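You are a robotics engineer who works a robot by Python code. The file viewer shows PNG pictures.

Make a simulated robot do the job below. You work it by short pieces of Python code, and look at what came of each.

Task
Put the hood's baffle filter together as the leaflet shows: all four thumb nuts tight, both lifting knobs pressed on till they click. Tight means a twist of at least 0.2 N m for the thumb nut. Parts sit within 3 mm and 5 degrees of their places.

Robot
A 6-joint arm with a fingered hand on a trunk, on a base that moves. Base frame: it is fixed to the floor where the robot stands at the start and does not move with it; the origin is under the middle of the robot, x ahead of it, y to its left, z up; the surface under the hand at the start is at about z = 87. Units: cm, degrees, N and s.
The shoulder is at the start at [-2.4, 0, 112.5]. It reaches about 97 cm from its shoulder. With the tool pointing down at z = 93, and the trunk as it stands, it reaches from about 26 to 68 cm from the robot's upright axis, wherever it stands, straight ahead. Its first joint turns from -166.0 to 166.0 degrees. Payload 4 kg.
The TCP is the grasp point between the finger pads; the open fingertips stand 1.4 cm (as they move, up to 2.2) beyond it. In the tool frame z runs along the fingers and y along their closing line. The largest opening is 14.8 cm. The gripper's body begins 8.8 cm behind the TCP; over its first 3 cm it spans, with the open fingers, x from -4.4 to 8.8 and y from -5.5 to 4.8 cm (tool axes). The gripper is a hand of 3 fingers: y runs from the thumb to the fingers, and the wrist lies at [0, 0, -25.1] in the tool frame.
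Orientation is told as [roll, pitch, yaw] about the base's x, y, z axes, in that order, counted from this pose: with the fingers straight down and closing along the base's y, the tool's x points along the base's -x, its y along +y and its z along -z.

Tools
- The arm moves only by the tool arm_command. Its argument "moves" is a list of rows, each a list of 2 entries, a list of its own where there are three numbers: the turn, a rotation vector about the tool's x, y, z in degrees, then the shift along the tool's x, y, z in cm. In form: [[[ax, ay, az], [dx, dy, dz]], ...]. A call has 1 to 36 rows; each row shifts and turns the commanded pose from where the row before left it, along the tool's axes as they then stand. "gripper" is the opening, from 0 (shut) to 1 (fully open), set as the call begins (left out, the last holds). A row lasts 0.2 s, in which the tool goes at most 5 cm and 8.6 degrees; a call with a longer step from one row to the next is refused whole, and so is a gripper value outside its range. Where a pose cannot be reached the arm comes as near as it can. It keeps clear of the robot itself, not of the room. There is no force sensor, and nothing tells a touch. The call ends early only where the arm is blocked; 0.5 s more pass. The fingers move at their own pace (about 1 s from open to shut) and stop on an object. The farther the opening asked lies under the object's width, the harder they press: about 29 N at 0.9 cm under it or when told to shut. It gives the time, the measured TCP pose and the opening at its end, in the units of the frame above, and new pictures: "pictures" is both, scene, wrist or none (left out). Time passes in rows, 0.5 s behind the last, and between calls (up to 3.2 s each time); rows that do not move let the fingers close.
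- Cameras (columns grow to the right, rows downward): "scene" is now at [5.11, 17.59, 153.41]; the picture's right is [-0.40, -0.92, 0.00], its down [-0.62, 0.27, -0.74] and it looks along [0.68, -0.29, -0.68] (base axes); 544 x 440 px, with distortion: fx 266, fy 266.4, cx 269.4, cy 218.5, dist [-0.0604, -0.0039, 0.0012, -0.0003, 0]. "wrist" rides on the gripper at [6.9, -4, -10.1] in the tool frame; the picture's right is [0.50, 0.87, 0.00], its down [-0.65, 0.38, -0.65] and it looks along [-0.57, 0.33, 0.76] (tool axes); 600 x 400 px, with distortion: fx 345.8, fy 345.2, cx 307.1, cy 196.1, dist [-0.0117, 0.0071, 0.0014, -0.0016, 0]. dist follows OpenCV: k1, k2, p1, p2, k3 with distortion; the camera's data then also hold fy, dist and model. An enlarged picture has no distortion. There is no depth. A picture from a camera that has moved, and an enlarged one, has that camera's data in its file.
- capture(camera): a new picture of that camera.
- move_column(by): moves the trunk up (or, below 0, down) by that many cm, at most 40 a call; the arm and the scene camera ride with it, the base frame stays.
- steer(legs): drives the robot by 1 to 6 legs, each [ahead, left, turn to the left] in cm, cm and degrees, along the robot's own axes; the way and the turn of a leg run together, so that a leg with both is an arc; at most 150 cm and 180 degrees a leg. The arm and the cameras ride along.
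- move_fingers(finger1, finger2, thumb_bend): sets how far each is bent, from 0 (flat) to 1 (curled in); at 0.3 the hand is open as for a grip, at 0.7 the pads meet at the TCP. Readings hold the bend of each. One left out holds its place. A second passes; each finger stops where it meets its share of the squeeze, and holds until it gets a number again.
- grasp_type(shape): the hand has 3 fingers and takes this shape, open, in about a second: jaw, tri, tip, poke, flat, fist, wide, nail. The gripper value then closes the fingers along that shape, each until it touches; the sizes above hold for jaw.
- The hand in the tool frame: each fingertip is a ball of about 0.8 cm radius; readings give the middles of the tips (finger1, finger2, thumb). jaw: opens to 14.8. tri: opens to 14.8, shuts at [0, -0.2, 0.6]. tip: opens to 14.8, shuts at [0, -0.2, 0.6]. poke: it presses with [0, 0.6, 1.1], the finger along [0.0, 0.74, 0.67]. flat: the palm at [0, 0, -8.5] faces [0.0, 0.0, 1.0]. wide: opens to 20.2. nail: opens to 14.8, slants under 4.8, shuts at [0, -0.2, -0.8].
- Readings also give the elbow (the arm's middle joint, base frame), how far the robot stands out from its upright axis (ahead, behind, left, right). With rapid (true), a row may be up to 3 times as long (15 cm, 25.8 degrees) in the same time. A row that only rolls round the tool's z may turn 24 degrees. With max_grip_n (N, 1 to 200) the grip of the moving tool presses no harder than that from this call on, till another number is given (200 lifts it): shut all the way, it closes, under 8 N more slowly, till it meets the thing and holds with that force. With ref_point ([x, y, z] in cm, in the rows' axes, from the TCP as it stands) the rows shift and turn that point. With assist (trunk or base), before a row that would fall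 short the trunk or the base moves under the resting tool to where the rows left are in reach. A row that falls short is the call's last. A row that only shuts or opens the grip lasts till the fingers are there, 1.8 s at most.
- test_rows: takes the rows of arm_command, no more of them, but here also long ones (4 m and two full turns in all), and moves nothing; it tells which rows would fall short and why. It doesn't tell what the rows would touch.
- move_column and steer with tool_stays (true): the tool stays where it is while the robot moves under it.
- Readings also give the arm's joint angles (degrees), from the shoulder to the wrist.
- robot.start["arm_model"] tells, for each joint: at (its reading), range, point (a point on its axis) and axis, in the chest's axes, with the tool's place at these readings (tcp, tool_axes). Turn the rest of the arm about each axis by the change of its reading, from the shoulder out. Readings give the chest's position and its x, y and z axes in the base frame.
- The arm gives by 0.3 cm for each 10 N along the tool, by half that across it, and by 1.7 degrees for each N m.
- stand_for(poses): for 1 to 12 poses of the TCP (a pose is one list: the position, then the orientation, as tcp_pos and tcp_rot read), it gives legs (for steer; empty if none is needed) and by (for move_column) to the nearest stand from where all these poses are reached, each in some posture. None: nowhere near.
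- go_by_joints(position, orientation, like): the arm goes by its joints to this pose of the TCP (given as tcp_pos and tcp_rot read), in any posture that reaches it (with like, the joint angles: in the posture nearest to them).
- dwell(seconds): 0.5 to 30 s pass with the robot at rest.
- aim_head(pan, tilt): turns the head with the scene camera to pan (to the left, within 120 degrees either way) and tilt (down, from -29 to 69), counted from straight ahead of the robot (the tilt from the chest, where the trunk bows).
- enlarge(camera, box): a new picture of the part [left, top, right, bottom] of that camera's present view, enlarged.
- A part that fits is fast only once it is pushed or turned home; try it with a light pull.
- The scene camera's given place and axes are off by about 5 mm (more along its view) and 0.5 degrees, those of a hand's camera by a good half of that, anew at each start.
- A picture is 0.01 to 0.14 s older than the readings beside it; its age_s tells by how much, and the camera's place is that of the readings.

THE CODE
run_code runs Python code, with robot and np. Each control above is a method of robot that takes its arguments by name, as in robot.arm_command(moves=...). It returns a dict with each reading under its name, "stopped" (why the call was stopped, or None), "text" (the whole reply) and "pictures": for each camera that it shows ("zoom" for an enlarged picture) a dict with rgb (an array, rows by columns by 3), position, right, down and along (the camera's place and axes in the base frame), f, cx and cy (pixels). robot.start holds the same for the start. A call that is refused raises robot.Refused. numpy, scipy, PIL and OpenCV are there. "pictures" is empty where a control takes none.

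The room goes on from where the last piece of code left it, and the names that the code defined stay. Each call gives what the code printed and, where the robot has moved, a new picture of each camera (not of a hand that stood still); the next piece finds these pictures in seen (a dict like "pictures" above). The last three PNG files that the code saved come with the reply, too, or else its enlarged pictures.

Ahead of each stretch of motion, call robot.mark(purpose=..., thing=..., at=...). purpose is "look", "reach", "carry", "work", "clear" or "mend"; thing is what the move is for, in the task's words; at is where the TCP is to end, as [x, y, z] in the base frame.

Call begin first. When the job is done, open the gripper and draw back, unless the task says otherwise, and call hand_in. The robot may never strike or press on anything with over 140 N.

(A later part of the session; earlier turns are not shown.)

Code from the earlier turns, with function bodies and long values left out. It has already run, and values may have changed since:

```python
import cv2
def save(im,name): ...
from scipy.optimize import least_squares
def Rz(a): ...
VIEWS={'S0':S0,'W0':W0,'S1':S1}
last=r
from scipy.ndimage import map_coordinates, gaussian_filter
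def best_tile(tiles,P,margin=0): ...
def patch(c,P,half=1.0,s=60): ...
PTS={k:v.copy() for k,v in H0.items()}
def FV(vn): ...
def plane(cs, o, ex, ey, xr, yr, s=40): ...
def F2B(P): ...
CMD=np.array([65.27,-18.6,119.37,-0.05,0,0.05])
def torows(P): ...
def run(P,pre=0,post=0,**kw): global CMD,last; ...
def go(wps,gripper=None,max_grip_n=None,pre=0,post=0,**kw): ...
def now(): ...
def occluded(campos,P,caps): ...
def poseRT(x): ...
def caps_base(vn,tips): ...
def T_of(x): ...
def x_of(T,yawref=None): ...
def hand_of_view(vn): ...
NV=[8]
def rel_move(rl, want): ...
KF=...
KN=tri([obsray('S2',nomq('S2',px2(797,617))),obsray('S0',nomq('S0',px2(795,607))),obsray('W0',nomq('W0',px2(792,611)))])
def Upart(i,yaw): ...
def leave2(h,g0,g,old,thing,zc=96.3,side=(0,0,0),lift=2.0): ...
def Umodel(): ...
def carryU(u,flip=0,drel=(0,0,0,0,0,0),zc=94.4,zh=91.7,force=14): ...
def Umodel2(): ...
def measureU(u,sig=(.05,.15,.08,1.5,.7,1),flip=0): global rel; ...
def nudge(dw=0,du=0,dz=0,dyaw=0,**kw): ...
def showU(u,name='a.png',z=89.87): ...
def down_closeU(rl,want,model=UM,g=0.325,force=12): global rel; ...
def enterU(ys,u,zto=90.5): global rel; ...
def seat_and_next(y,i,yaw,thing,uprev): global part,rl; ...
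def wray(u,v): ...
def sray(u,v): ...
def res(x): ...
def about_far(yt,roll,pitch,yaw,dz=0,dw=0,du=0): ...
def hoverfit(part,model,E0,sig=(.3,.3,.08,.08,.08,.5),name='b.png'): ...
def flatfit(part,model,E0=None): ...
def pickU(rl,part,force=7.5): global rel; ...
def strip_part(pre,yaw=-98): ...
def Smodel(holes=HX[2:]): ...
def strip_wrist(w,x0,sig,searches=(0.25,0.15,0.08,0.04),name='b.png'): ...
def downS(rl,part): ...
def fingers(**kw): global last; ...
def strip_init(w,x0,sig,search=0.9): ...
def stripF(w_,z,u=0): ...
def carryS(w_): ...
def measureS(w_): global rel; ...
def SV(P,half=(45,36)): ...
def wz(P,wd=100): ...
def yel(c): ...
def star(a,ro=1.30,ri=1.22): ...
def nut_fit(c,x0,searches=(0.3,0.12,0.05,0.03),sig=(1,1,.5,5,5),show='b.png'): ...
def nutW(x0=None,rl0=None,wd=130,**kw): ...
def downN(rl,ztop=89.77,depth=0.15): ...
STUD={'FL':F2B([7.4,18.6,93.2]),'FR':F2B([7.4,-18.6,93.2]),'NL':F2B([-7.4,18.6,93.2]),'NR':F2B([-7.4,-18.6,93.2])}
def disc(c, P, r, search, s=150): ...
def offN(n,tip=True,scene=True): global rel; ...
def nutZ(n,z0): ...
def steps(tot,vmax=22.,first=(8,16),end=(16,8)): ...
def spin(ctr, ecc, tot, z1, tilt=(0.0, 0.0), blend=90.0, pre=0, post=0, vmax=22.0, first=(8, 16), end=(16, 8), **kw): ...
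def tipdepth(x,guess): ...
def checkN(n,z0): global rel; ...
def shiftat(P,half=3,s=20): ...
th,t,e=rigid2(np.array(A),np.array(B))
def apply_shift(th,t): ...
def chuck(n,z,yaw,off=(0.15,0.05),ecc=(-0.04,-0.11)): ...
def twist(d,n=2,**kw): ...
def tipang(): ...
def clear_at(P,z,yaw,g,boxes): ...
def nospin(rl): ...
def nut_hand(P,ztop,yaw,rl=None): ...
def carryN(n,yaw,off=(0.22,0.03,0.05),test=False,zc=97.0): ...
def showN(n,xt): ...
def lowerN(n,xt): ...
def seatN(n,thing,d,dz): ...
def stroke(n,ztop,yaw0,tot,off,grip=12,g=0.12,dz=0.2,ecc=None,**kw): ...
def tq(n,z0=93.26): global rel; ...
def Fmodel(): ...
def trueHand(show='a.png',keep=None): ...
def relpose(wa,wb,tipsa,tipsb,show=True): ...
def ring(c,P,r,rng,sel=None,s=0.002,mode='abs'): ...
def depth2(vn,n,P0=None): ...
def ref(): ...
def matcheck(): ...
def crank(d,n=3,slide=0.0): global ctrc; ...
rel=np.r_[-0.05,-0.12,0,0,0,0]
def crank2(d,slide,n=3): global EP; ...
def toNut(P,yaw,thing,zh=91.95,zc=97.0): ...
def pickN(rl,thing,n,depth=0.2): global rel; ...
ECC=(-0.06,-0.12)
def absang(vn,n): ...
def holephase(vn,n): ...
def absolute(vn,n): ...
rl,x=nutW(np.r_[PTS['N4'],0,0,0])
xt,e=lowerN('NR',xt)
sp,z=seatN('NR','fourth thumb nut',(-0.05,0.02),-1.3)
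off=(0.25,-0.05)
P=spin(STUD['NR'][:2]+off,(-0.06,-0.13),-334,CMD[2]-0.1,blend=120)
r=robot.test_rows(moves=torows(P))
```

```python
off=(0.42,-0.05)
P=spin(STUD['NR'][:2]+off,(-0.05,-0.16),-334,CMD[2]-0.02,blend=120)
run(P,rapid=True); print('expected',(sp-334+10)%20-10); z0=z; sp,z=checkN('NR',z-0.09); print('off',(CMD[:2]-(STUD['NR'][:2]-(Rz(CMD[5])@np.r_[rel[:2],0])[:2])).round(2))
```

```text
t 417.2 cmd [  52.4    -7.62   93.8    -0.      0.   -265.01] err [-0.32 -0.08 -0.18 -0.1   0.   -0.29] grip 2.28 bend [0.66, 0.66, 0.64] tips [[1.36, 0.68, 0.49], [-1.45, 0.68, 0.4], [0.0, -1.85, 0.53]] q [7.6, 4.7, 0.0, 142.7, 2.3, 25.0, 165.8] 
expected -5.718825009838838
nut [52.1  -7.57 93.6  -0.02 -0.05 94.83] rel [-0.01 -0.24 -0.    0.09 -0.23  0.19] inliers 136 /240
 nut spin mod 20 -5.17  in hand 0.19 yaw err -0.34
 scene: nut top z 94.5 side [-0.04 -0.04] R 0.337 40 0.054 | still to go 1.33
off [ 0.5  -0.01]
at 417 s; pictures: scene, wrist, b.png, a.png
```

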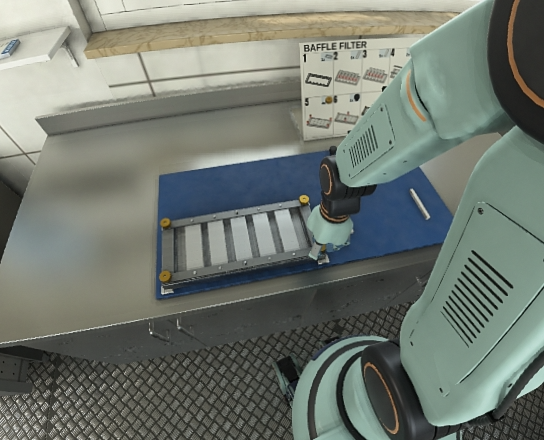

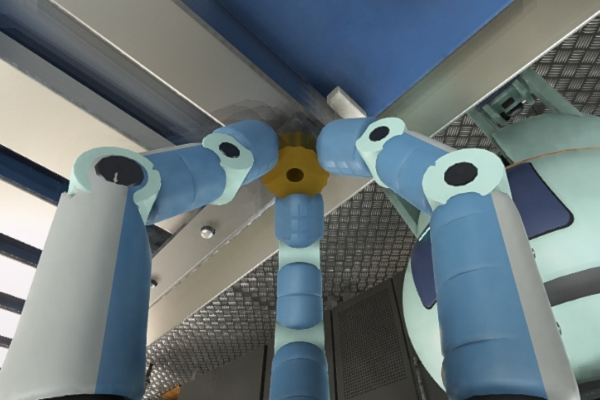

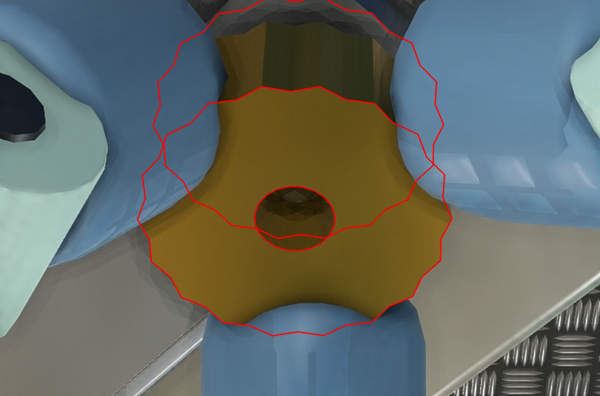

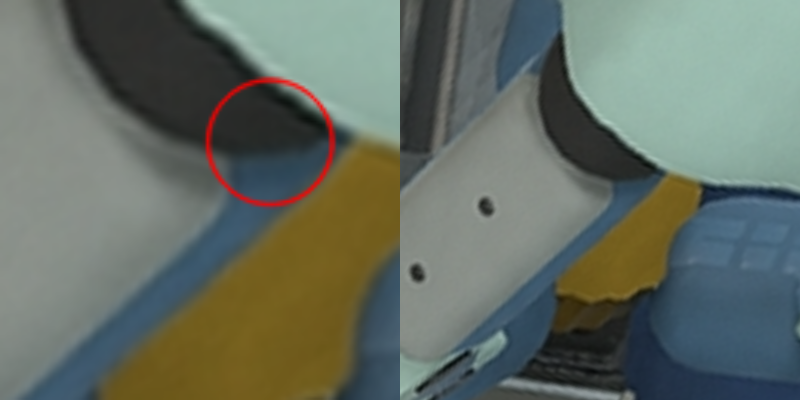

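```python
off=(0.42,-0.02); zt=93.56
for k in range(2):
    stroke('NR',zt,70,-335,off,dz=0.40); zt-=0.093; print('expected',(sp-335+10)%20-10); rel,x=nutW(rl0=np.r_[rel[:5],0]); sp=(x[5]+10)%20-10; print(sp); tipang()
    assert np.abs(rel[:3]).max()<0.35
tipdepth(x,0.32)
```

```text
t 421.5 cmd [52.47 -7.52 93.96 -0.    0.   70.  ] err [-0.36 -0.12 -0.32  0.   -0.2   0.2 ] grip 3.82 bend [0.6, 0.61, 0.59] tips [[2.35, 1.33, 0.64], [-2.1, 1.3, 0.45], [-0.02, -2.66, 0.43]] q [7.5, 4.7, 0.0, 142.3, 2.7, 25.4, -169.9] 
t 426.5 cmd [  52.44   -7.57   93.87   -0.      0.   -265.  ] err [-0.17 -0.09 -0.36 -0.1  -0.3   0.  ] grip 2.34 bend [0.65, 0.65, 0.64] tips [[1.49, 0.84, 0.5], [-1.55, 0.96, 0.53], [-0.01, -1.68, 0.4]] q [7.7, 5.0, 0.0, 142.3, 2.9, 25.1, 165.0] 
expected -0.1657394549908986
nut [ 52.06  -7.78  93.43  -0.12   0.03 181.22] rel [-0.02 -0.02 -0.05  0.03 -0.14 86.33] inliers 151 /240
1.2218520139483076
 tips r [1.71 1.82 1.68] ang [-0.6 -1.8 -0.3] z [0.5  0.53 0.4 ]
t 430.7 cmd [52.47 -7.52 93.87 -0.    0.   70.  ] err [-0.44 -0.16 -0.36  0.1   0.   -0.2 ] grip 3.76 bend [0.6, 0.6, 0.6] tips [[2.14, 1.45, 0.53], [-2.3, 1.27, 0.56], [0.02, -2.71, 0.58]] q [7.3, 5.0, 0.0, 142.4, 2.3, 25.2, -169.2] 
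t 435.5 cmd [  52.44   -7.57   93.77   -0.      0.   -265.  ] err [-0.23 -0.23 -0.38  0.1  -0.1  -0.3 ] grip 2.46 bend [0.66, 0.65, 0.63] tips [[1.42, 0.92, 0.5], [-1.55, 0.81, 0.51], [-0.07, -1.91, 0.54]] q [7.5, 5.3, 0.0, 142.5, 2.5, 24.7, 165.6] 
expected 6.221852013948308
nut [52.15 -7.6  93.39 -0.04 -0.14 84.48] rel [ -0.06  -0.17   0.04   0.02  -0.13 -10.23] inliers 163 /240
4.477871648068785
 tips r [1.69 1.75 1.91] ang [ 2.9  2.4 -2.1] z [0.5  0.51 0.54]
 stud tip under the nut top 0.316 miss 0.002 1.29
at 436 s; pictures: scene, wrist, b.png, c.png
```

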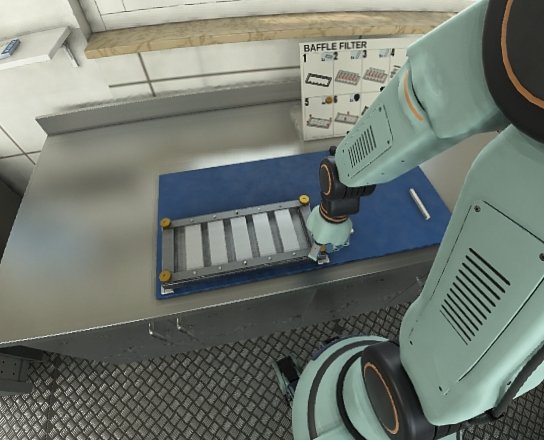

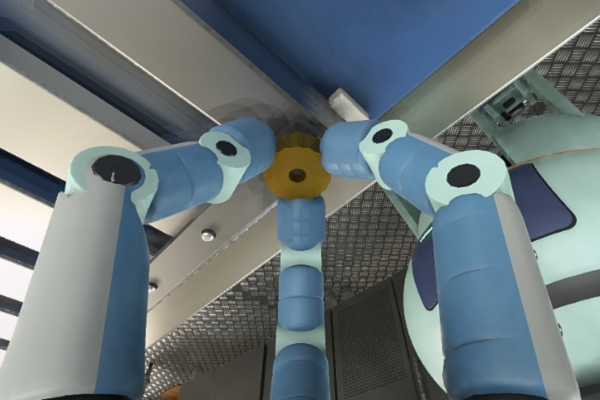

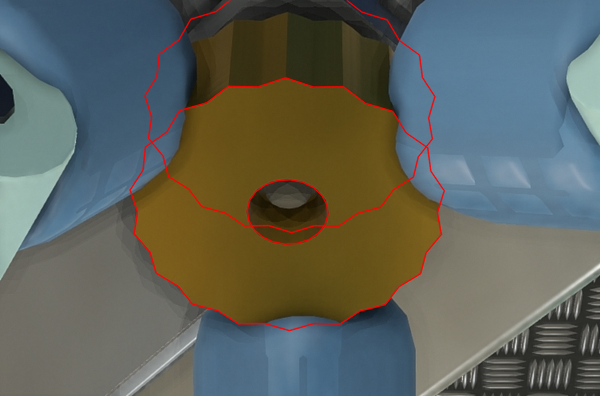

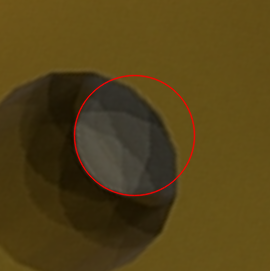

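```python
stroke('NR',zt,70,-335,off,dz=0.42); zt-=0.093; sp,d,ye=tq('NR'); dA=depth2('W%d'%NV[0],'NR')
ctrc=STUD['NR'][:2]+off; EP=np.array(ECC)
run(spin(ctrc,EP,62-CMD[5],93.70,vmax=24,first=(12,),end=(12,)),pre=1,gripper=0.25,rapid=True)
sp,d,ye=tq('NR'); dB=depth2('W%d'%NV[0],'NR'); a0=absolute('W%d'%NV[0],'NR'); print('to tight',((dA+dB)/2-0.177)*3600)
```

```text
t 439.8 cmd [52.47 -7.52 93.79 -0.    0.   70.  ] err [-0.22 -0.23 -0.39  0.    0.2   0.2 ] grip 3.7 bend [0.6, 0.6, 0.6] tips [[2.28, 1.23, 0.63], [-2.27, 1.32, 0.59], [0.0, -2.59, 0.43]] q [7.3, 5.2, 0.0, 142.5, 2.1, 24.7, -169.2] 
t 444.6 cmd [  52.44   -7.57   93.7    -0.      0.   -265.  ] err [-0.29 -0.33 -0.6  -0.2   0.   -0.6 ] grip 2.27 bend [0.66, 0.65, 0.64] tips [[1.48, 0.91, 0.47], [-1.59, 0.79, 0.54], [0.03, -1.82, 0.59]] q [7.6, 5.5, 0.0, 142.6, 2.6, 24.1, 165.6] 
nut [ 52.1   -7.68  93.24  -0.1   -0.02 108.97] rel [ 0.01 -0.06  0.12  0.12 -0.24 14.43] inliers 178 /240
 stud tip under the nut top 0.22 miss 0.002 2.1
 spin 8.97 in hand -5.57 yaw err -0.53
 tips r [1.74 1.78 1.82] ang [1.6 3.6 0.9] z [0.47 0.54 0.59]
W265 depth 0.2242 inl 176 hole-outline [-0.001  0.001] res 0.0018 -0.0002 0.97 0.99 spin 8.99 yaw 95.0
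t 448.9 cmd [52.48 -7.51 93.7  -0.    0.   62.  ] err [-0.32 -0.13 -0.52  0.3   0.   -0.  ] grip 3.89 bend [0.6, 0.6, 0.59] tips [[2.27, 1.33, 0.62], [-2.32, 1.29, 0.55], [0.03, -2.65, 0.58]] q [7.5, 5.6, 0.0, 142.4, 2.8, 24.7, -161.9] 
nut [ 52.02  -7.57  93.26   0.08   0.06 -51.11] rel [  -0.08   -0.15    0.1     0.12   -0.16 -113.09] inliers 238 /240
 stud tip under the nut top 0.222 miss 0.0 2.29
 spin 8.89 in hand 6.91 yaw err -0.01
 tips r [2.63 2.65 2.65] ang [0.4 0.9 0.6] z [0.62 0.55 0.58]
W266 depth 0.2241 inl 238 hole-outline [-0.001  0.001] res 0.0019 -0.0003 0.95 1.0 spin 8.89 yaw 62.0
W266 angle mod 180: 148.9 misfit 0.22 amp 0.0024 238
to tight 169.6640230161183
at 449 s; pictures: scene, wrist, b.png, c.png
```

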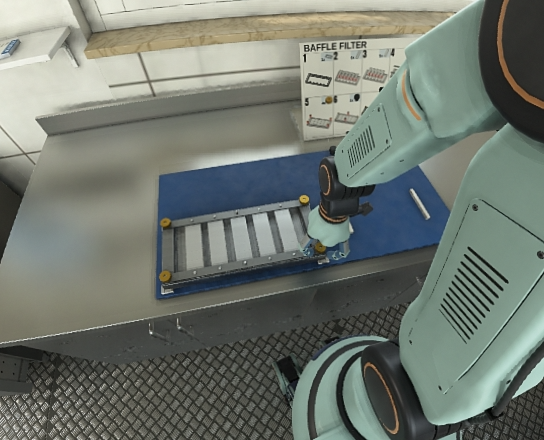

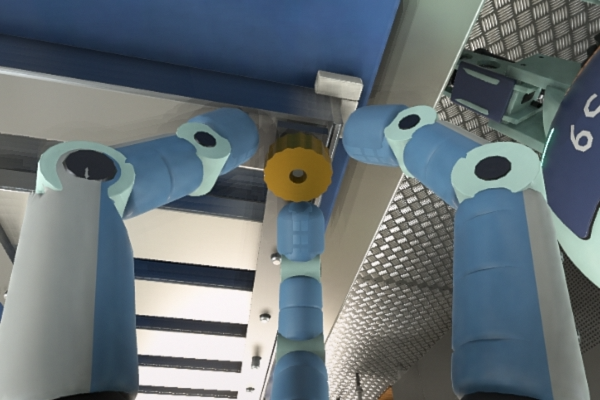

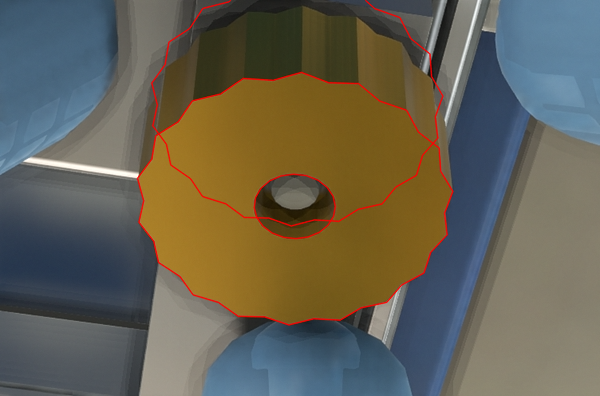

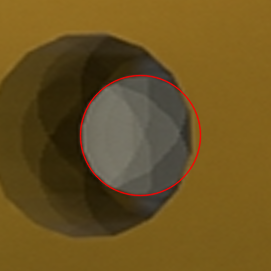

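```python
run(spin(ctrc,EP,-138,93.72,vmax=18,first=(8,),end=(12,6)),pre=1,gripper=0.12,max_grip_n=18,rapid=True); print('expected',(sp-138+10)%20-10); sp,d,ye=tq('NR'); print('turned',(a0-absolute('W%d'%NV[0],'NR'))%180)
j0=last['joint angles'][6]; y0=CMD[5]; assert ye<0.15 and np.abs(rel[:2]-ECC).max()<0.25
run(np.array([CMD]),pre=1,gripper=0.095,max_grip_n=200)
crank2(-25,0.2,n=5); print('expected',(sp-25+10)%20-10,'J7 lag',round(j0+0.2+y0-CMD[5]-last['joint angles'][6],2)); sp,d,ye=tq('NR'); print('turned',(a0-absolute('W%d'%NV[0],'NR'))%180)
```

```text
t 452.2 cmd [ 52.69  -7.65  93.72  -0.     0.   -76.  ] err [-0.42 -0.03 -0.53 -0.2   0.   -0.4 ] grip 2.46 bend [0.66, 0.66, 0.63] tips [[1.4, 0.65, 0.54], [-1.39, 1.0, 0.4], [0.02, -1.84, 0.46]] q [7.3, 5.8, 0.0, 142.1, 2.1, 24.7, -22.7] 
expected -9.105098509609547
nut [ 52.11  -7.56  93.32  -0.01  -0.1  -78.16] rel [-0.09 -0.09  0.11  0.19 -0.15 -1.89] inliers 164 /240
 stud tip under the nut top 0.187 miss 0.001 3.58
 spin 1.84 in hand -1.89 yaw err -0.33
 tips r [1.54 1.71 1.84] ang [-5.1 -5.7  0.6] z [0.54 0.4  0.46]
W267 angle mod 180: 21.8 misfit -0.20 amp 0.0023 165
turned 127.09267653591539
t 452.9 cmd [ 52.69  -7.65  93.72  -0.     0.   -76.  ] err [-0.44 -0.02 -0.55 -0.2   0.   -0.3 ] grip 2.52 bend [0.66, 0.66, 0.63] tips [[1.52, 0.71, 0.4], [-1.39, 1.0, 0.4], [-0.03, -1.7, 0.33]] q [7.3, 5.9, 0.0, 142.1, 2.1, 24.7, -23.0] 
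t 454.8 cmd [  52.71   -7.51   93.72    0.      0.   -101.  ] err [-0.44 -0.06 -0.57 -0.2   0.   -0.1 ] grip 2.52 bend [0.67, 0.66, 0.63] tips [[1.38, 0.77, 0.44], [-1.52, 1.08, 0.41], [-0.03, -1.7, 0.33]] q [7.2, 5.8, 0.0, 142.3, 2.2, 24.5, 2.0] 
expected -3.157593816827273 J7 lag 0.5
nut [  52.13   -7.6    93.26    0.04   -0.1  -163.22] rel [  0.02  -0.06   0.11   0.12   0.05 -62.14] inliers 123 /240
 stud tip under the nut top 0.182 miss 0.001 3.06
 spin -3.22 in hand -2.14 yaw err -0.09
 tips r [1.58 1.86 1.7 ] ang [-0.8 -5.4 -1. ] z [0.44 0.41 0.33]
W268 angle mod 180: 176.7 misfit -0.63 amp 0.0020 126
turned 152.1495874831375
at 455 s; pictures: scene, wrist, b.png, c.png
```

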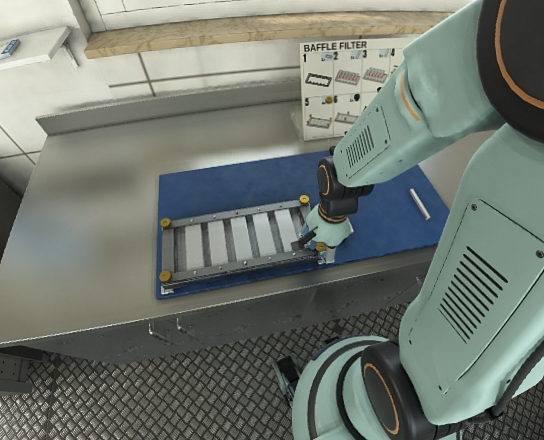

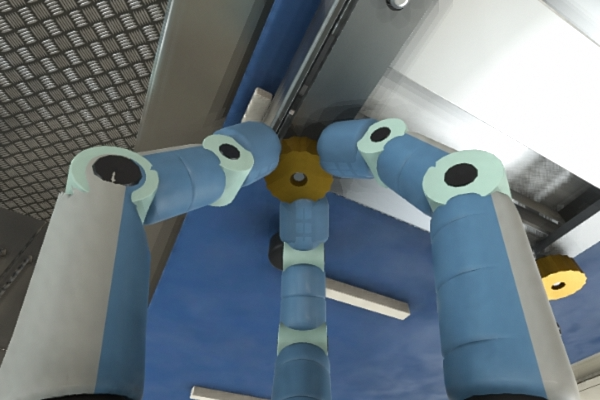

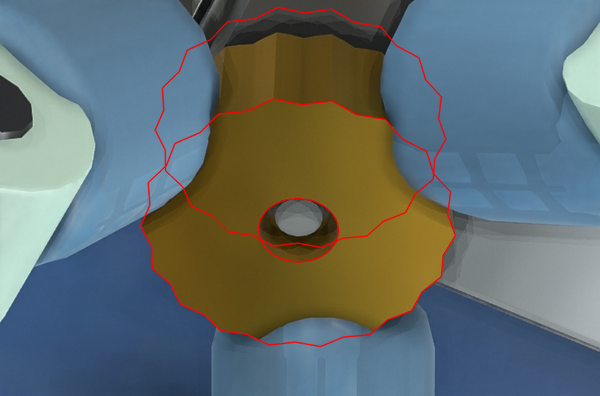

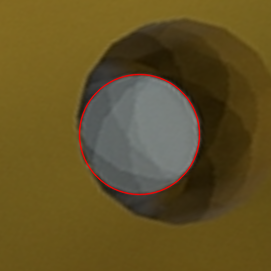

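```python
crank2(-22,0.3,n=5); print('expected',(sp-22+10)%20-10,'J7 lag',round(j0+0.4+y0-CMD[5]-last['joint angles'][6],2)); sp,d,ye=tq('NR'); print('turned',(a0-absolute('W%d'%NV[0],'NR'))%180)
```

```text
t 456.2 cmd [  52.9    -7.32   93.72    0.      0.   -123.  ] err [-0.36 -0.14 -0.52 -0.1   0.    0.1 ] grip 2.48 bend [0.68, 0.65, 0.63] tips [[1.21, 0.76, 0.41], [-1.59, 0.99, 0.51], [-0.03, -1.7, 0.33]] q [6.9, 6.0, 0.0, 141.9, 2.4, 24.7, 24.0] 
expected -5.22201813047937 J7 lag 0.7
nut [ 52.14  -7.54  93.24  -0.12   0.03 -81.19] rel [ 0.23 -0.1   0.11  0.05 -0.19 41.84] inliers 116 /240
 stud tip under the nut top 0.174 miss 0.001 2.86
 spin -1.19 in hand 1.84 yaw err 0.03
 tips r [1.43 1.87 1.7 ] ang [ 2.1 -1.9 -1. ] z [0.41 0.51 0.33]
W269 angle mod 180: 158.8 misfit -0.52 amp 0.0022 119
turned 170.061043418298
at 456 s; pictures: scene, wrist, b.png, c.png
```

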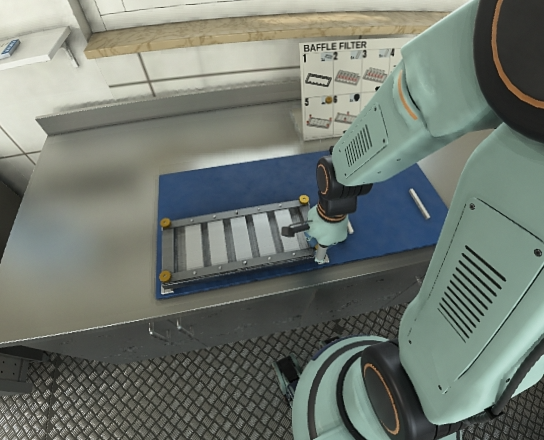

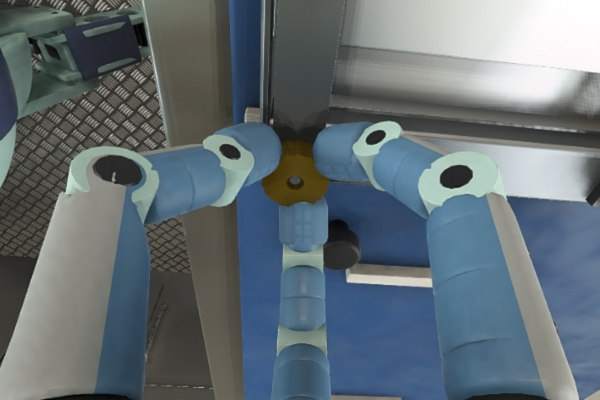

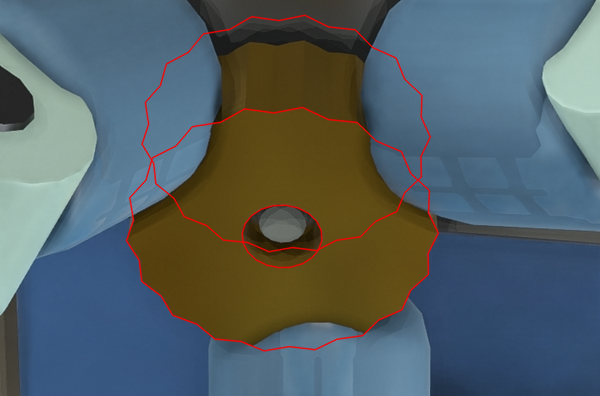

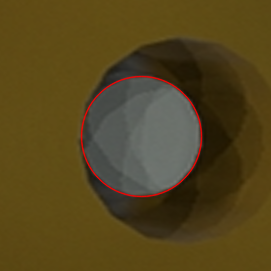

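```python
crank2(-12,0.15,n=3); print('expected',(sp-12+10)%20-10); sp,d,ye=tq('NR'); print('turned',(a0-absolute('W%d'%NV[0],'NR')+90)%180+90); r1=ref()
```

```text
t 457.2 cmd [  53.06   -7.29   93.72    0.      0.   -135.  ] err [-0.57 -0.33 -0.69 -0.3  -0.1   0.1 ] grip 2.36 bend [0.76, 0.65, 0.63] tips [[-0.92, 1.32, -0.63], [-1.6, 0.93, 0.39], [-0.03, -1.85, 0.37]] q [7.0, 6.1, 0.0, 141.7, 2.3, 25.0, 35.9] 
expected 6.806721040089897
nut [  52.13   -7.61   93.29   -0.16   -0.03 -146.01] rel [  0.17  -0.15   0.07   0.19  -0.01 -11.18] inliers 90 /240
 stud tip under the nut top 0.173 miss 0.0 2.91
 spin -6.01 in hand 8.82 yaw err 0.13
 tips r [1.61 1.85 1.85] ang [94.9 -0.2 -0.9] z [-0.63  0.39  0.37]
W270 angle mod 180: 154.0 misfit 0.80 amp 0.0018 90
turned 174.9072170463699
at 457 s; pictures: scene, wrist, b.png, c.png
```

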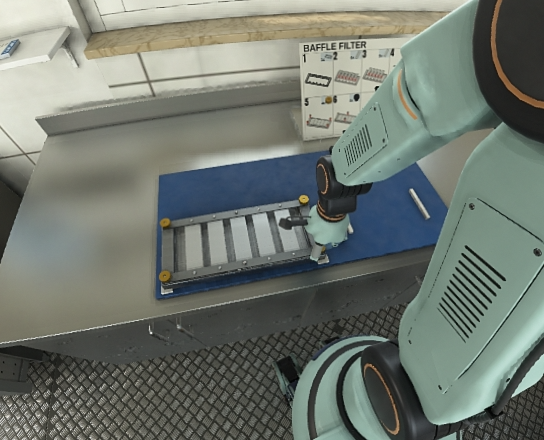

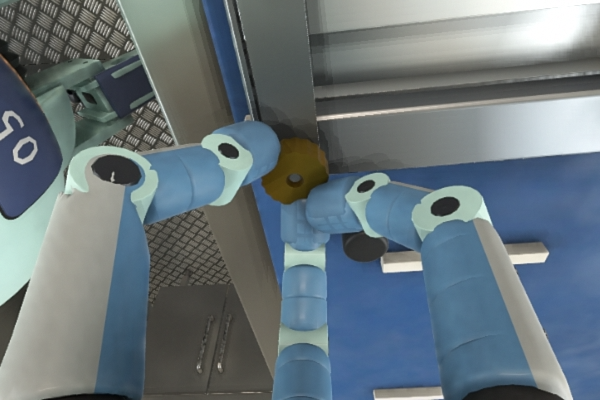

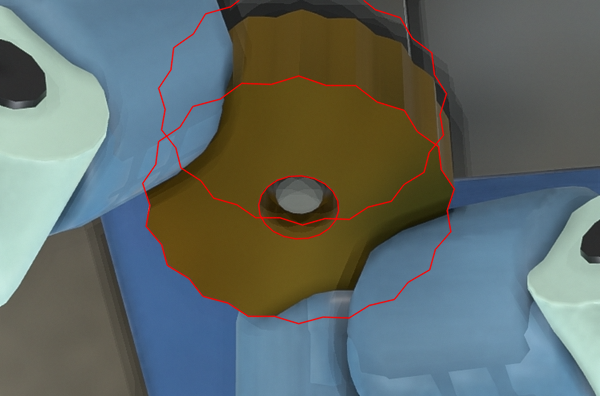

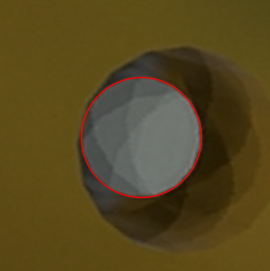

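```python
robot.mark(purpose='clear',thing='fourth thumb nut',at=list(CMD[:3]+[0,0,1.4]))
fingers(finger2=0.575,thumb_bend=0.575); r2=ref(); relpose(r1[0],r2[0],r1[1],r2[1])
go([CMD+[0,0,1.4,0,0,0]],v0=0.5,vmax=0.8,v1=0.8)
rel=np.array([0.5,-0.1,-1.3,0,0,0]); sp,d,ye=tq('NR'); print('turned',(a0-absolute('W%d'%NV[0],'NR')+90)%180+90); depth2('W%d'%NV[0],'NR')
```

```text
t 459.2 cmd [  53.06   -7.29   93.72    0.      0.   -135.  ] err [-0.54  0.03 -0.6  -0.2   0.2  -0.1 ] grip 1.17 bend [0.85, 0.57, 0.59] tips [[-1.37, -0.87, -1.59], [-2.84, 1.67, 0.56], [0.0, -2.43, -0.07]] q [6.8, 6.1, 0.0, 141.6, 2.6, 24.8, 36.1] 
b rel a (base axes): shift [0.174 0.186 0.014] turn [ 0.175 -0.23  -0.309] sd [0.004 0.004 0.006 0.013 0.013 0.016] n [(26, 5), (5, 2), (36, 22)]
t 460.1 cmd [  53.06   -7.29   95.12    0.      0.   -135.  ] err [-0.53 -0.19 -0.57 -0.3   0.2  -0.1 ] grip 1.16 bend [0.85, 0.57, 0.59] tips [[-1.37, -0.87, -1.59], [-2.84, 1.67, 0.56], [0.0, -2.43, -0.07]] q [7.0, 3.8, 0.0, 141.2, 2.4, 27.6, 36.1] 
nut [52.14 -7.59 93.22 -0.02  0.06 54.5 ] rel [   0.35   -0.15   -1.3    -0.18    0.25 -170.42] inliers 105 /240
 stud tip under the nut top 0.185 miss 0.0 2.67
 spin -5.5 in hand 9.58 yaw err -0.09
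 tips r [1.62 3.29 2.43] ang [-177.6   -0.5    0. ] z [-1.59  0.56 -0.07]
W273 angle mod 180: 34.3 misfit -1.06 amp 0.0052 93
turned 114.56770976126418
W273 depth 0.1894 inl 105 hole-outline [-0.    -0.001] res 0.0009 -0.0001 0.91 1.0 spin -5.5 yaw 225.0
at 460 s; pictures: scene, wrist, b.png, c.png
```

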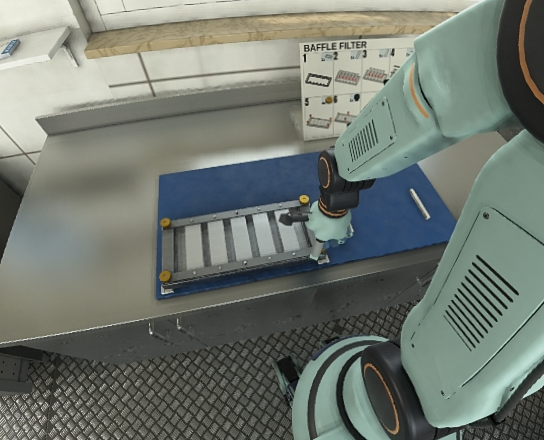

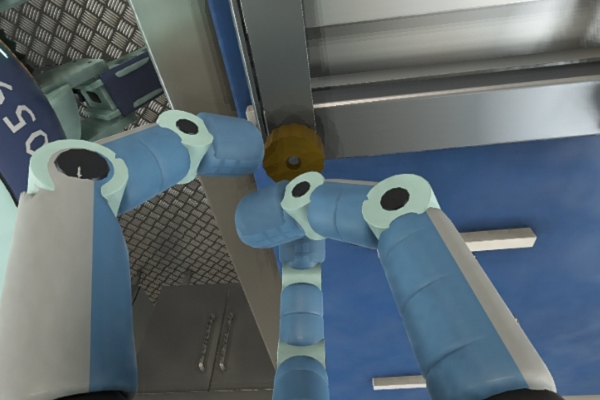

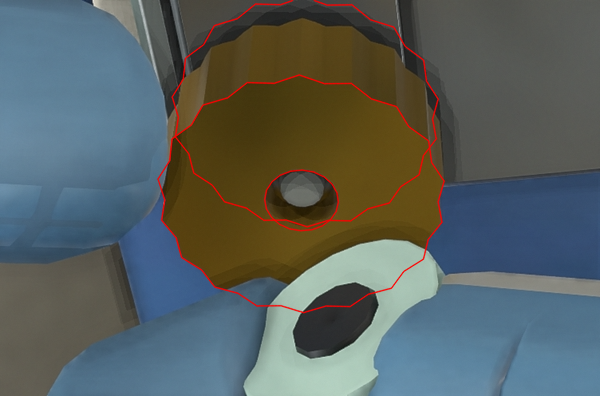

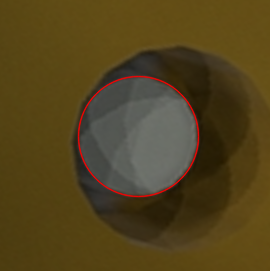

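```python
print({k:v.round(2) for k,v in PTS.items() if k[0] in 'Kp'}, 'KN' in globals() and KN, 'KF' in globals() and KF)
KN0=np.array([54.16,-15.2,90.63]); KF0=np.array([84.38,-28.66,90.63])
vis=[]
for vn in [k for k in VIEWS if k[0]=='W' and int(k[1:])>236 and len(VIEWS[k])>3]:
    T=FV(vn); c=best_tile(T,KN0-[0,0,1],20)
    if c is None: continue
    p=c['position']; d=KN0-[0,0,1]-p; d/=np.linalg.norm(d); ex=np.cross(d,[0,0,1]); ex/=np.linalg.norm(ex); ey=np.cross(ex,d)
    vis.append(np.clip(plane(T,KN0-[0,0,1],ex,ey,(-2,2),(-2,2),80)*1.8,0,255).astype(np.uint8)); print(vn,np.degrees(np.arcsin(-d[2])).round(1))
save(np.hstack(vis[:4]),'a.png')
T=SV(KF0); save(np.clip(patch(T[0],KF0,3,80)*1.5,0,255).astype(np.uint8),'b.png')
```

```text
{'pf1': array([71.39, 20.33, 92.04]), 'pf2': array([70.49, 14.41, 92.04]), 'pf3': array([69.58,  8.48, 92.54]), 'pf4': array([68.68,  2.55, 92.04]), 'pf5': array([67.78, -3.38, 92.04]), 'pn1': array([56.76, 22.56, 92.04]), 'pn2': array([55.86, 16.63, 92.04]), 'pn3': array([54.95, 10.71, 92.55]), 'pn4': array([54.05,  4.78, 92.04]), 'pn5': array([53.15, -1.15, 92.04])} [ 54.16  -14.588  90.619] [ 84.412 -27.989  90.634]
W245 34.1
W247 33.1
W248 33.9
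W271 42.5
W272 41.9
at 460 s; pictures: a.png, b.png
```

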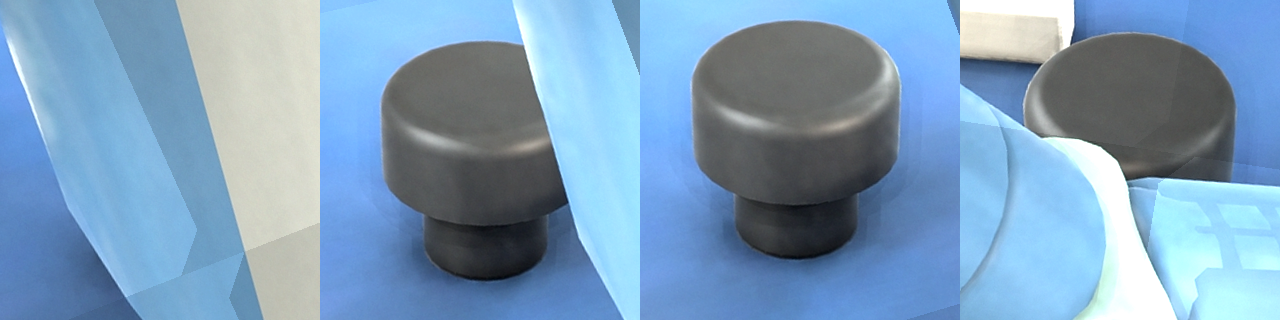

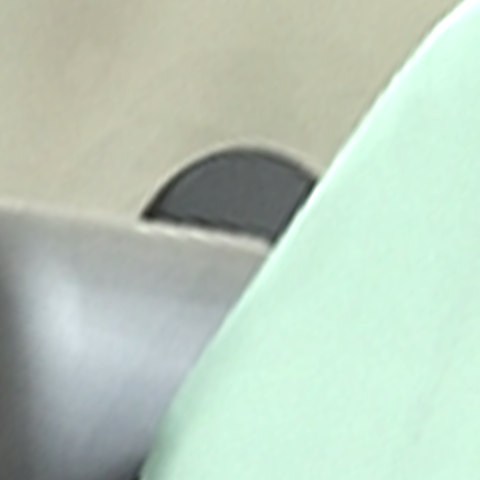

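```python
KD=dict(R=1.3,hh=1.3,f=0.25,Rn=0.78,H=2.3)
def krings(D):
    a=np.radians([0,22.5,45,67.5,90]); return [(D['R']-D['f']+D['f']*np.sin(t),-D['f']+D['f']*np.cos(t)) for t in a]+[(D['R'],-D['hh'])],[(D['Rn'],-D['hh']),(D['Rn'],-D['H'])]
def support(x,rings,cp,E,N):
    # silhouette in a virtual camera (centre cp, axes E): support value and point for 2-D directions N
    R,t=poseRT(x); a=np.linspace(0,2*np.pi,180,endpoint=False); P=np.vstack([np.c_[r*np.cos(a),r*np.sin(a),np.full(len(a),z)] for r,z in rings])@R.T+t
    q=(P-cp)@E.T; uv=q[:,:2]/q[:,2:]; s=uv@N.T; j=s.argmax(0); return s.max(0),uv[j],uv
def knob_fit(T,x0,caps=None,D=None,free=(),sig=(1,1,.5,4,4),searches=(0.3,0.12,0.05,0.03),show='b.png',neck=True):
    D=dict(KD if D is None else D); x=np.array(x0,float); x0=x.copy(); cp=T[0]['position']; d=x[:3]-[0,0,0.7]-cp; L=np.linalg.norm(d); d/=L
    ex=np.cross(d,[0,0,1]); ex/=np.linalg.norm(ex); ey=np.cross(ex,d); E=np.array([ex,ey,d]); S=110; hf=2.3
    im=plane(T,cp+d*L,ex,ey,(-hf,hf),(-hf,hf),S); g=gaussian_filter(im.astype(float),(1,1,0)); px=lambda uv:np.c_[(uv[:,0]*L+hf)*S,(hf-uv[:,1]*L)*S]
    ang=np.radians(np.arange(0,360,2.5)); N0=np.c_[np.cos(ang),np.sin(ang)]; sig=np.array(sig,float); d0=np.array([D[k] for k in free])
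    for se in searches:
        hd,nk=krings(D); M=[]
        sh,ph,_=support(x,hd,cp,E,N0)
        for part,rings in ((0,hd),(1,nk))[:2 if neck else 1]:
            s,p,_=support(x,rings,cp,E,N0)
            for i in range(len(N0)):
                if part==1 and ((p[i]@N0.T-sh).max()*L<0.05): continue
                if caps and occluded(cp,(cp+(np.r_[p[i],1]@E)*(L+0.5))[None],caps)[0]: continue
                o=np.linspace(-se,se,61); uv=px(p[i]+np.outer(o/L,N0[i])); pr=np.array([map_coordinates(g[...,k],[uv[:,1],uv[:,0]],order=1,mode='nearest') for k in range(3)])
                gr=np.linalg.norm(np.gradient(pr,axis=1),axis=0)/(se/30*S); j=(gr*(1-0.4*(o/se)**2)).argmax()
                if gr[j]<1.5 or j<2 or j>58: continue
                lo=j;hi=j
                while lo>0 and gr[lo-1]>0.6*gr[j]: lo-=1
                while hi<60 and gr[hi+1]>0.6*gr[j]: hi+=1
                M.append((part,i,s[i]+np.average(o[lo:hi+1],weights=gr[lo:hi+1]-0.6*gr[j])/L))
        M=np.array(M); pa=M[:,0].astype(int); ii=M[:,1].astype(int)
        def err(v):
            D2=dict(D); D2.update(zip(free,v[5:])); hd,nk=krings(D2); xx=np.r_[v[:5],x[5]]
            return (np.array([support(xx,hd,cp,E,N0)[0],support(xx,nk,cp,E,N0)[0]])[pa,ii]-M[:,2])*L
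        def res(v):
            e=err(v)/max(0.007,se/6); return np.r_[np.sign(e)*np.sqrt(np.log1p(e*e))*0.5,(v[:5]-x0[:5])/sig,(v[5:]-d0)/0.3]
        s_=least_squares(res,np.r_[x[:5],[D[k] for k in free]],diff_step=None,x_scale=np.r_[.1,.1,.1,2,2,[.1]*len(free)]); v=s_.x; x[:5]=v[:5]; D.update(zip(free,v[5:]))
    e=err(v); sd=np.sqrt(np.diag(np.linalg.inv(s_.jac.T@s_.jac)))
    if show:
        v_=np.clip(im*1.5,0,255).astype(np.uint8).copy()
        for rings in krings(D): cv2.polylines(v_,[(px(support(x,rings,cp,E,N0)[1])*16).astype(np.int32)],True,(255,0,0),1,cv2.LINE_AA,4)
        save(v_,show)
    print('knob',x.round(2),'sd',sd[:5].round(2),'inl',(np.abs(e)<0.015).sum(),'/',len(e),{k:round(D[k],3) for k in free}); return x,D
x,D=knob_fit(FV('W248'),np.r_[KN0+[-0.3,0,0],0,0,0],free=('R','hh','f','Rn','H'),sig=(1,1,0.001,0.05,0.05),searches=(0.45,0.2,0.1,0.05,0.03))
```

```text
knob [ 53.63 -15.65  90.63   0.02   0.01   0.  ] sd [0.02 0.02 0.   0.05 0.05] inl 215 / 215 {'R': np.float64(1.309), 'hh': np.float64(1.246), 'f': np.float64(0.322), 'Rn': np.float64(0.796), 'H': np.float64(2.459)}
at 460 s; pictures: b.png
```

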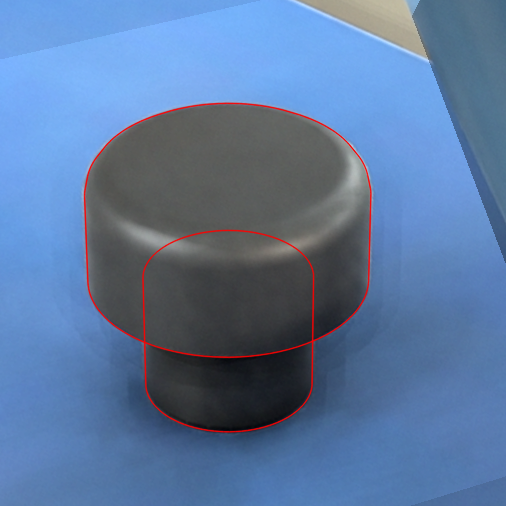

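```python
KD=dict(R=1.3,hh=1.23,f=0.315,Rn=0.79,H=2.43)
KNp=np.array([54.0,-15.3,90.78])
robot.mark(purpose='reach',thing='first lifting knob',at=list(KNp))
go([CMD+[0.1,-0.6,1.2,0,0,0]],v0=0.8,vmax=1.0,v1=0.8)
h=np.r_[KNp[:2]+[0.4,0.05],93.3,0,0,-135]; hi=h.copy(); hi[2]=96.4
go([hi,h],rad=[2.2],v0=0.8,v1=0.4,vmax=2.5,gripper=0.29,max_grip_n=12)
def knobW(x0=None,rl0=None,**kw):
    if x0 is None: x0=x_of(T_of(now())@T_of(rl0))
    w=wz(np.asarray(x0[:3])-[0,0,0.9],170); x,D=knob_fit(FV(w),x0,caps=[(a,b,r-0.2) for a,b,r in caps_base(w,last['fingertips'])],**kw)
    rl=nospin(x_of(np.linalg.inv(T_of(hand_of_view(w)))@T_of(x))); print(' rel',rl.round(2)); return rl,x
rl,x=knobW(np.r_[KNp,0,0,0],sig=(1,1,.3,.2,.2),searches=(0.5,0.25,0.1,0.05,0.03))
```

```text
t 460.9 cmd [  53.16   -7.89   96.32    0.      0.   -135.  ] err [-0.35 -0.07 -0.54 -0.2   0.3  -0.1 ] grip 1.16 bend [0.85, 0.57, 0.59] tips [[-1.37, -0.87, -1.59], [-2.84, 1.67, 0.56], [0.0, -2.43, -0.07]] q [8.3, 2.0, 0.0, 140.3, 2.7, 30.2, 34.7] 
t 462.6 cmd [  54.4   -15.25   93.3     0.      0.   -135.  ] err [-0.53 -0.14 -0.55 -0.3   0.2  -0.1 ] grip 4.66 bend [0.59, 0.58, 0.57] tips [[2.48, 1.35, 0.59], [-2.6, 1.47, 0.57], [-0.01, -3.35, 0.57]] q [20.8, 10.3, 0.0, 136.3, 6.4, 26.5, 18.8] 
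knob [ 54.   -15.33  90.62  -0.01   0.02   0.  ] sd [0.   0.01 0.01 0.2  0.19] inl 133 / 144 {}
 rel [-0.26  0.07 -2.15  0.19 -0.23  0.  ]
at 463 s; pictures: scene, wrist, b.png
```

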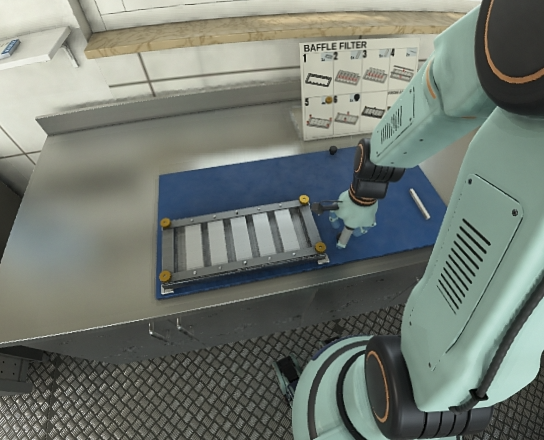

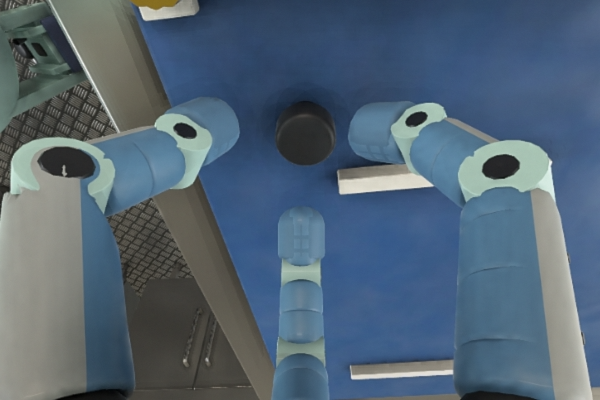

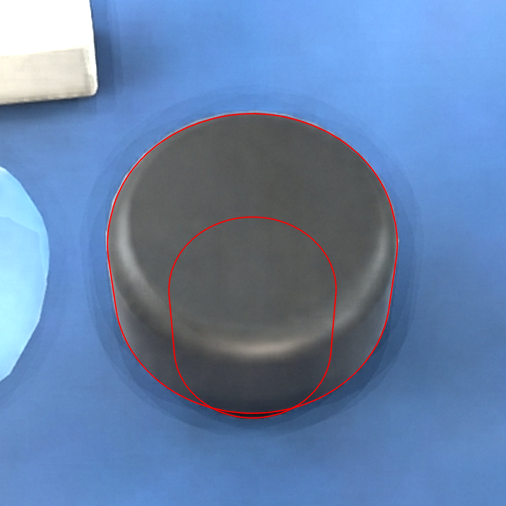

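```python
T=SV(KF0-[0,0,1]); xk,D=knob_fit(T,np.r_[KF0[:2],90.76,0,0,0],free=('R','hh','Rn','H'),sig=(1,1,0.001,0.05,0.05),searches=(0.3,0.15,0.1,0.08),show='a.png')
x2,D=knob_fit(FV('S2'),np.r_[54.1,-14.5,90.76,0,0,0],free=('R','hh','Rn','H'),sig=(1,1,0.001,0.05,0.05),searches=(0.3,0.15,0.1,0.08),show='c.png')
print(Rz(th)@x2[:3]+np.r_[t,0])
w='W%d'%max(int(k[1:]) for k in VIEWS if k[0]=='W')
x3,D=knob_fit(FV(w),np.r_[54.02,-15.22,90.76,0,0,0],free=('R','hh','f'),sig=(1,1,0.001,0.1,0.1),searches=(0.15,0.08,0.04,0.03),neck=False)
```

```text
knob [ 84.3  -28.74  90.76  -0.01   0.     0.  ] sd [0.01 0.01 0.   0.05 0.05] inl 203 / 215 {'R': np.float64(1.286), 'hh': np.float64(1.224), 'Rn': np.float64(0.779), 'H': np.float64(2.43)}
knob [ 54.14 -14.71  90.76  -0.     0.     0.  ] sd [0.01 0.01 0.   0.05 0.05] inl 152 / 176 {'R': np.float64(1.289), 'hh': np.float64(1.264), 'Rn': np.float64(0.756), 'H': np.float64(2.493)}
[ 54.148 -15.294  90.76 ]
knob [ 54.   -15.32  90.76   0.     0.     0.  ] sd [0.01 0.04 0.   0.1  0.1 ] inl 133 / 144 {'R': np.float64(1.303), 'hh': np.float64(1.353), 'f': np.float64(0.499)}
at 463 s; pictures: a.png, c.png, b.png
```

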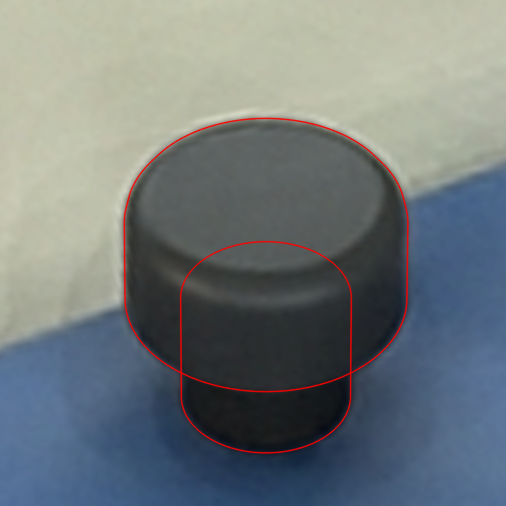

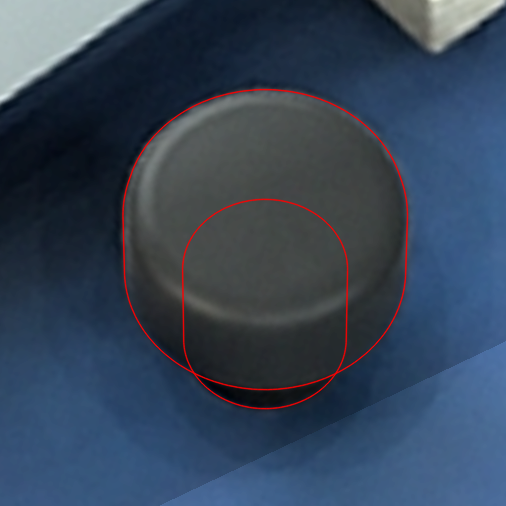

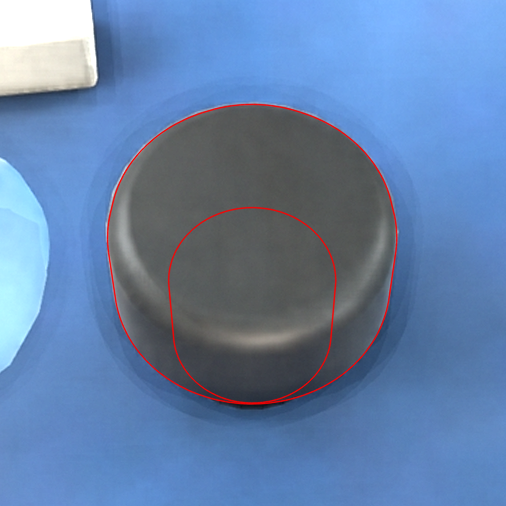

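```python
KD=dict(R=1.29,hh=1.21,f=0.31,Rn=0.78,H=2.41)
rl,x=knobW(np.r_[54.0,-15.28,90.7,0,0,0],sig=(1,1,.3,.2,.2),searches=(0.15,0.08,0.04,0.03))
def downK(rl,want=(-0.06,-0.12,0.03)):
    h=rel_move(np.r_[rl[:3],0,0,0],np.r_[want,0,0,0]); h[3:]=CMD[3:]; h[2]-=0.05; print(h-CMD); assert np.abs(h-CMD)[:2].max()<0.7
    m=h.copy(); m[2]=CMD[2]-0.5
    go([m,h],vmax=0.6,v0=0.4,v1=0.25,rad=0.2)
    return knobW(rl0=np.r_[want,0,0,0],sig=(1,1,.3,.3,.3))
r2,x=downK(rl)
```

```text
knob [ 54.02 -15.27  90.72  -0.01   0.01   0.  ] sd [0.   0.01 0.01 0.2  0.19] inl 136 / 144 {}
 rel [-0.31  0.04 -2.05  0.2  -0.23  0.  ]
[ 0.29   0.067 -2.129  0.     0.     0.   ]
t 463.7 cmd [  54.69  -15.18   91.17    0.      0.   -135.  ] err [-0.43 -0.26 -0.48 -0.3   0.2  -0.1 ] grip 4.32 bend [0.58, 0.58, 0.58] tips [[2.51, 1.47, 0.61], [-2.6, 1.47, 0.57], [0.0, -2.9, 0.62]] q [20.3, 13.8, 0.0, 136.3, 7.2, 23.1, 18.5] 
knob [  54.04  -15.23   90.72   -0.39   -0.03 -135.18] sd [0.   0.01 0.01 0.21 0.18] inl 171 / 175 {}
 rel [-0.08 -0.14  0.04 -0.14 -0.15  0.  ]
at 464 s; pictures: scene, wrist, b.png
```

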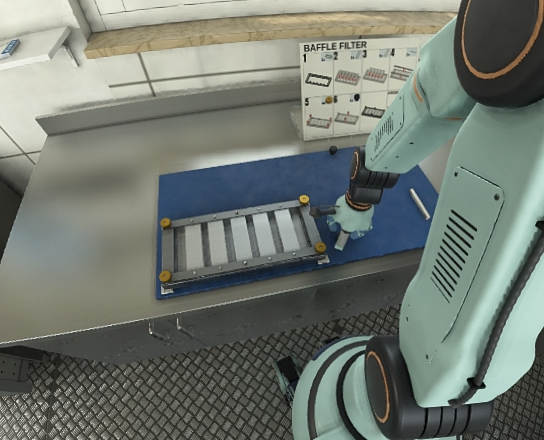

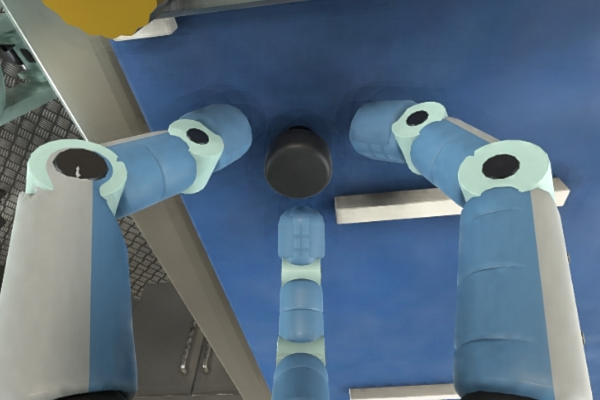

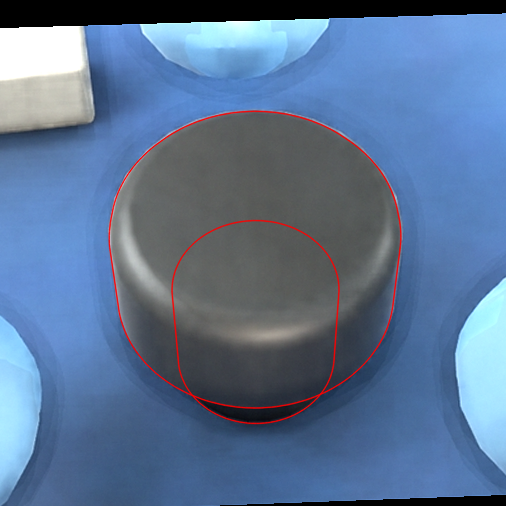

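```python
PIN={'N':F2B([-7.4,0,92.67])+[0,0.06,0],'F':F2B([7.4,0,92.67])+[0,0.06,0]}
run(np.array([CMD]),pre=1,gripper=0.12,max_grip_n=14)
robot.mark(purpose='carry',thing='first lifting knob',at=list(PIN['N']+[0,0,1.7]))
go([CMD+[0,0,1.5,0,0,0]],v0=0.4,vmax=1.0,v1=1.0)
rel,x=knobW(rl0=r2,sig=(.5,.5,.3,3,3),searches=(0.2,0.1,0.05,0.03))
```

```text
t 464.6 cmd [  54.69  -15.18   91.17    0.      0.   -135.  ] err [-0.45 -0.25 -0.46 -0.2   0.2  -0.1 ] grip 2.4 bend [0.66, 0.66, 0.64] tips [[1.47, 0.75, 0.53], [-1.5, 0.94, 0.49], [0.03, -1.8, 0.48]] q [20.3, 13.7, 0.0, 136.3, 7.2, 23.1, 18.4] 
t 465.4 cmd [  54.69  -15.18   92.67    0.      0.   -135.  ] err [-0.55 -0.14 -0.58 -0.2   0.3  -0.1 ] grip 2.38 bend [0.66, 0.66, 0.64] tips [[1.47, 0.75, 0.53], [-1.5, 0.94, 0.49], [0.03, -1.8, 0.48]] q [20.4, 11.5, 0.0, 136.1, 6.6, 25.5, 19.0] 
knob [  54.1   -15.13   92.45    1.71   -2.22 -135.05] sd [0.01 0.03 0.03 0.62 0.52] inl 61 / 72 {}
 rel [-0.23 -0.12  0.27  1.85 -2.4   0.  ]
at 465 s; pictures: scene, wrist, b.png
```

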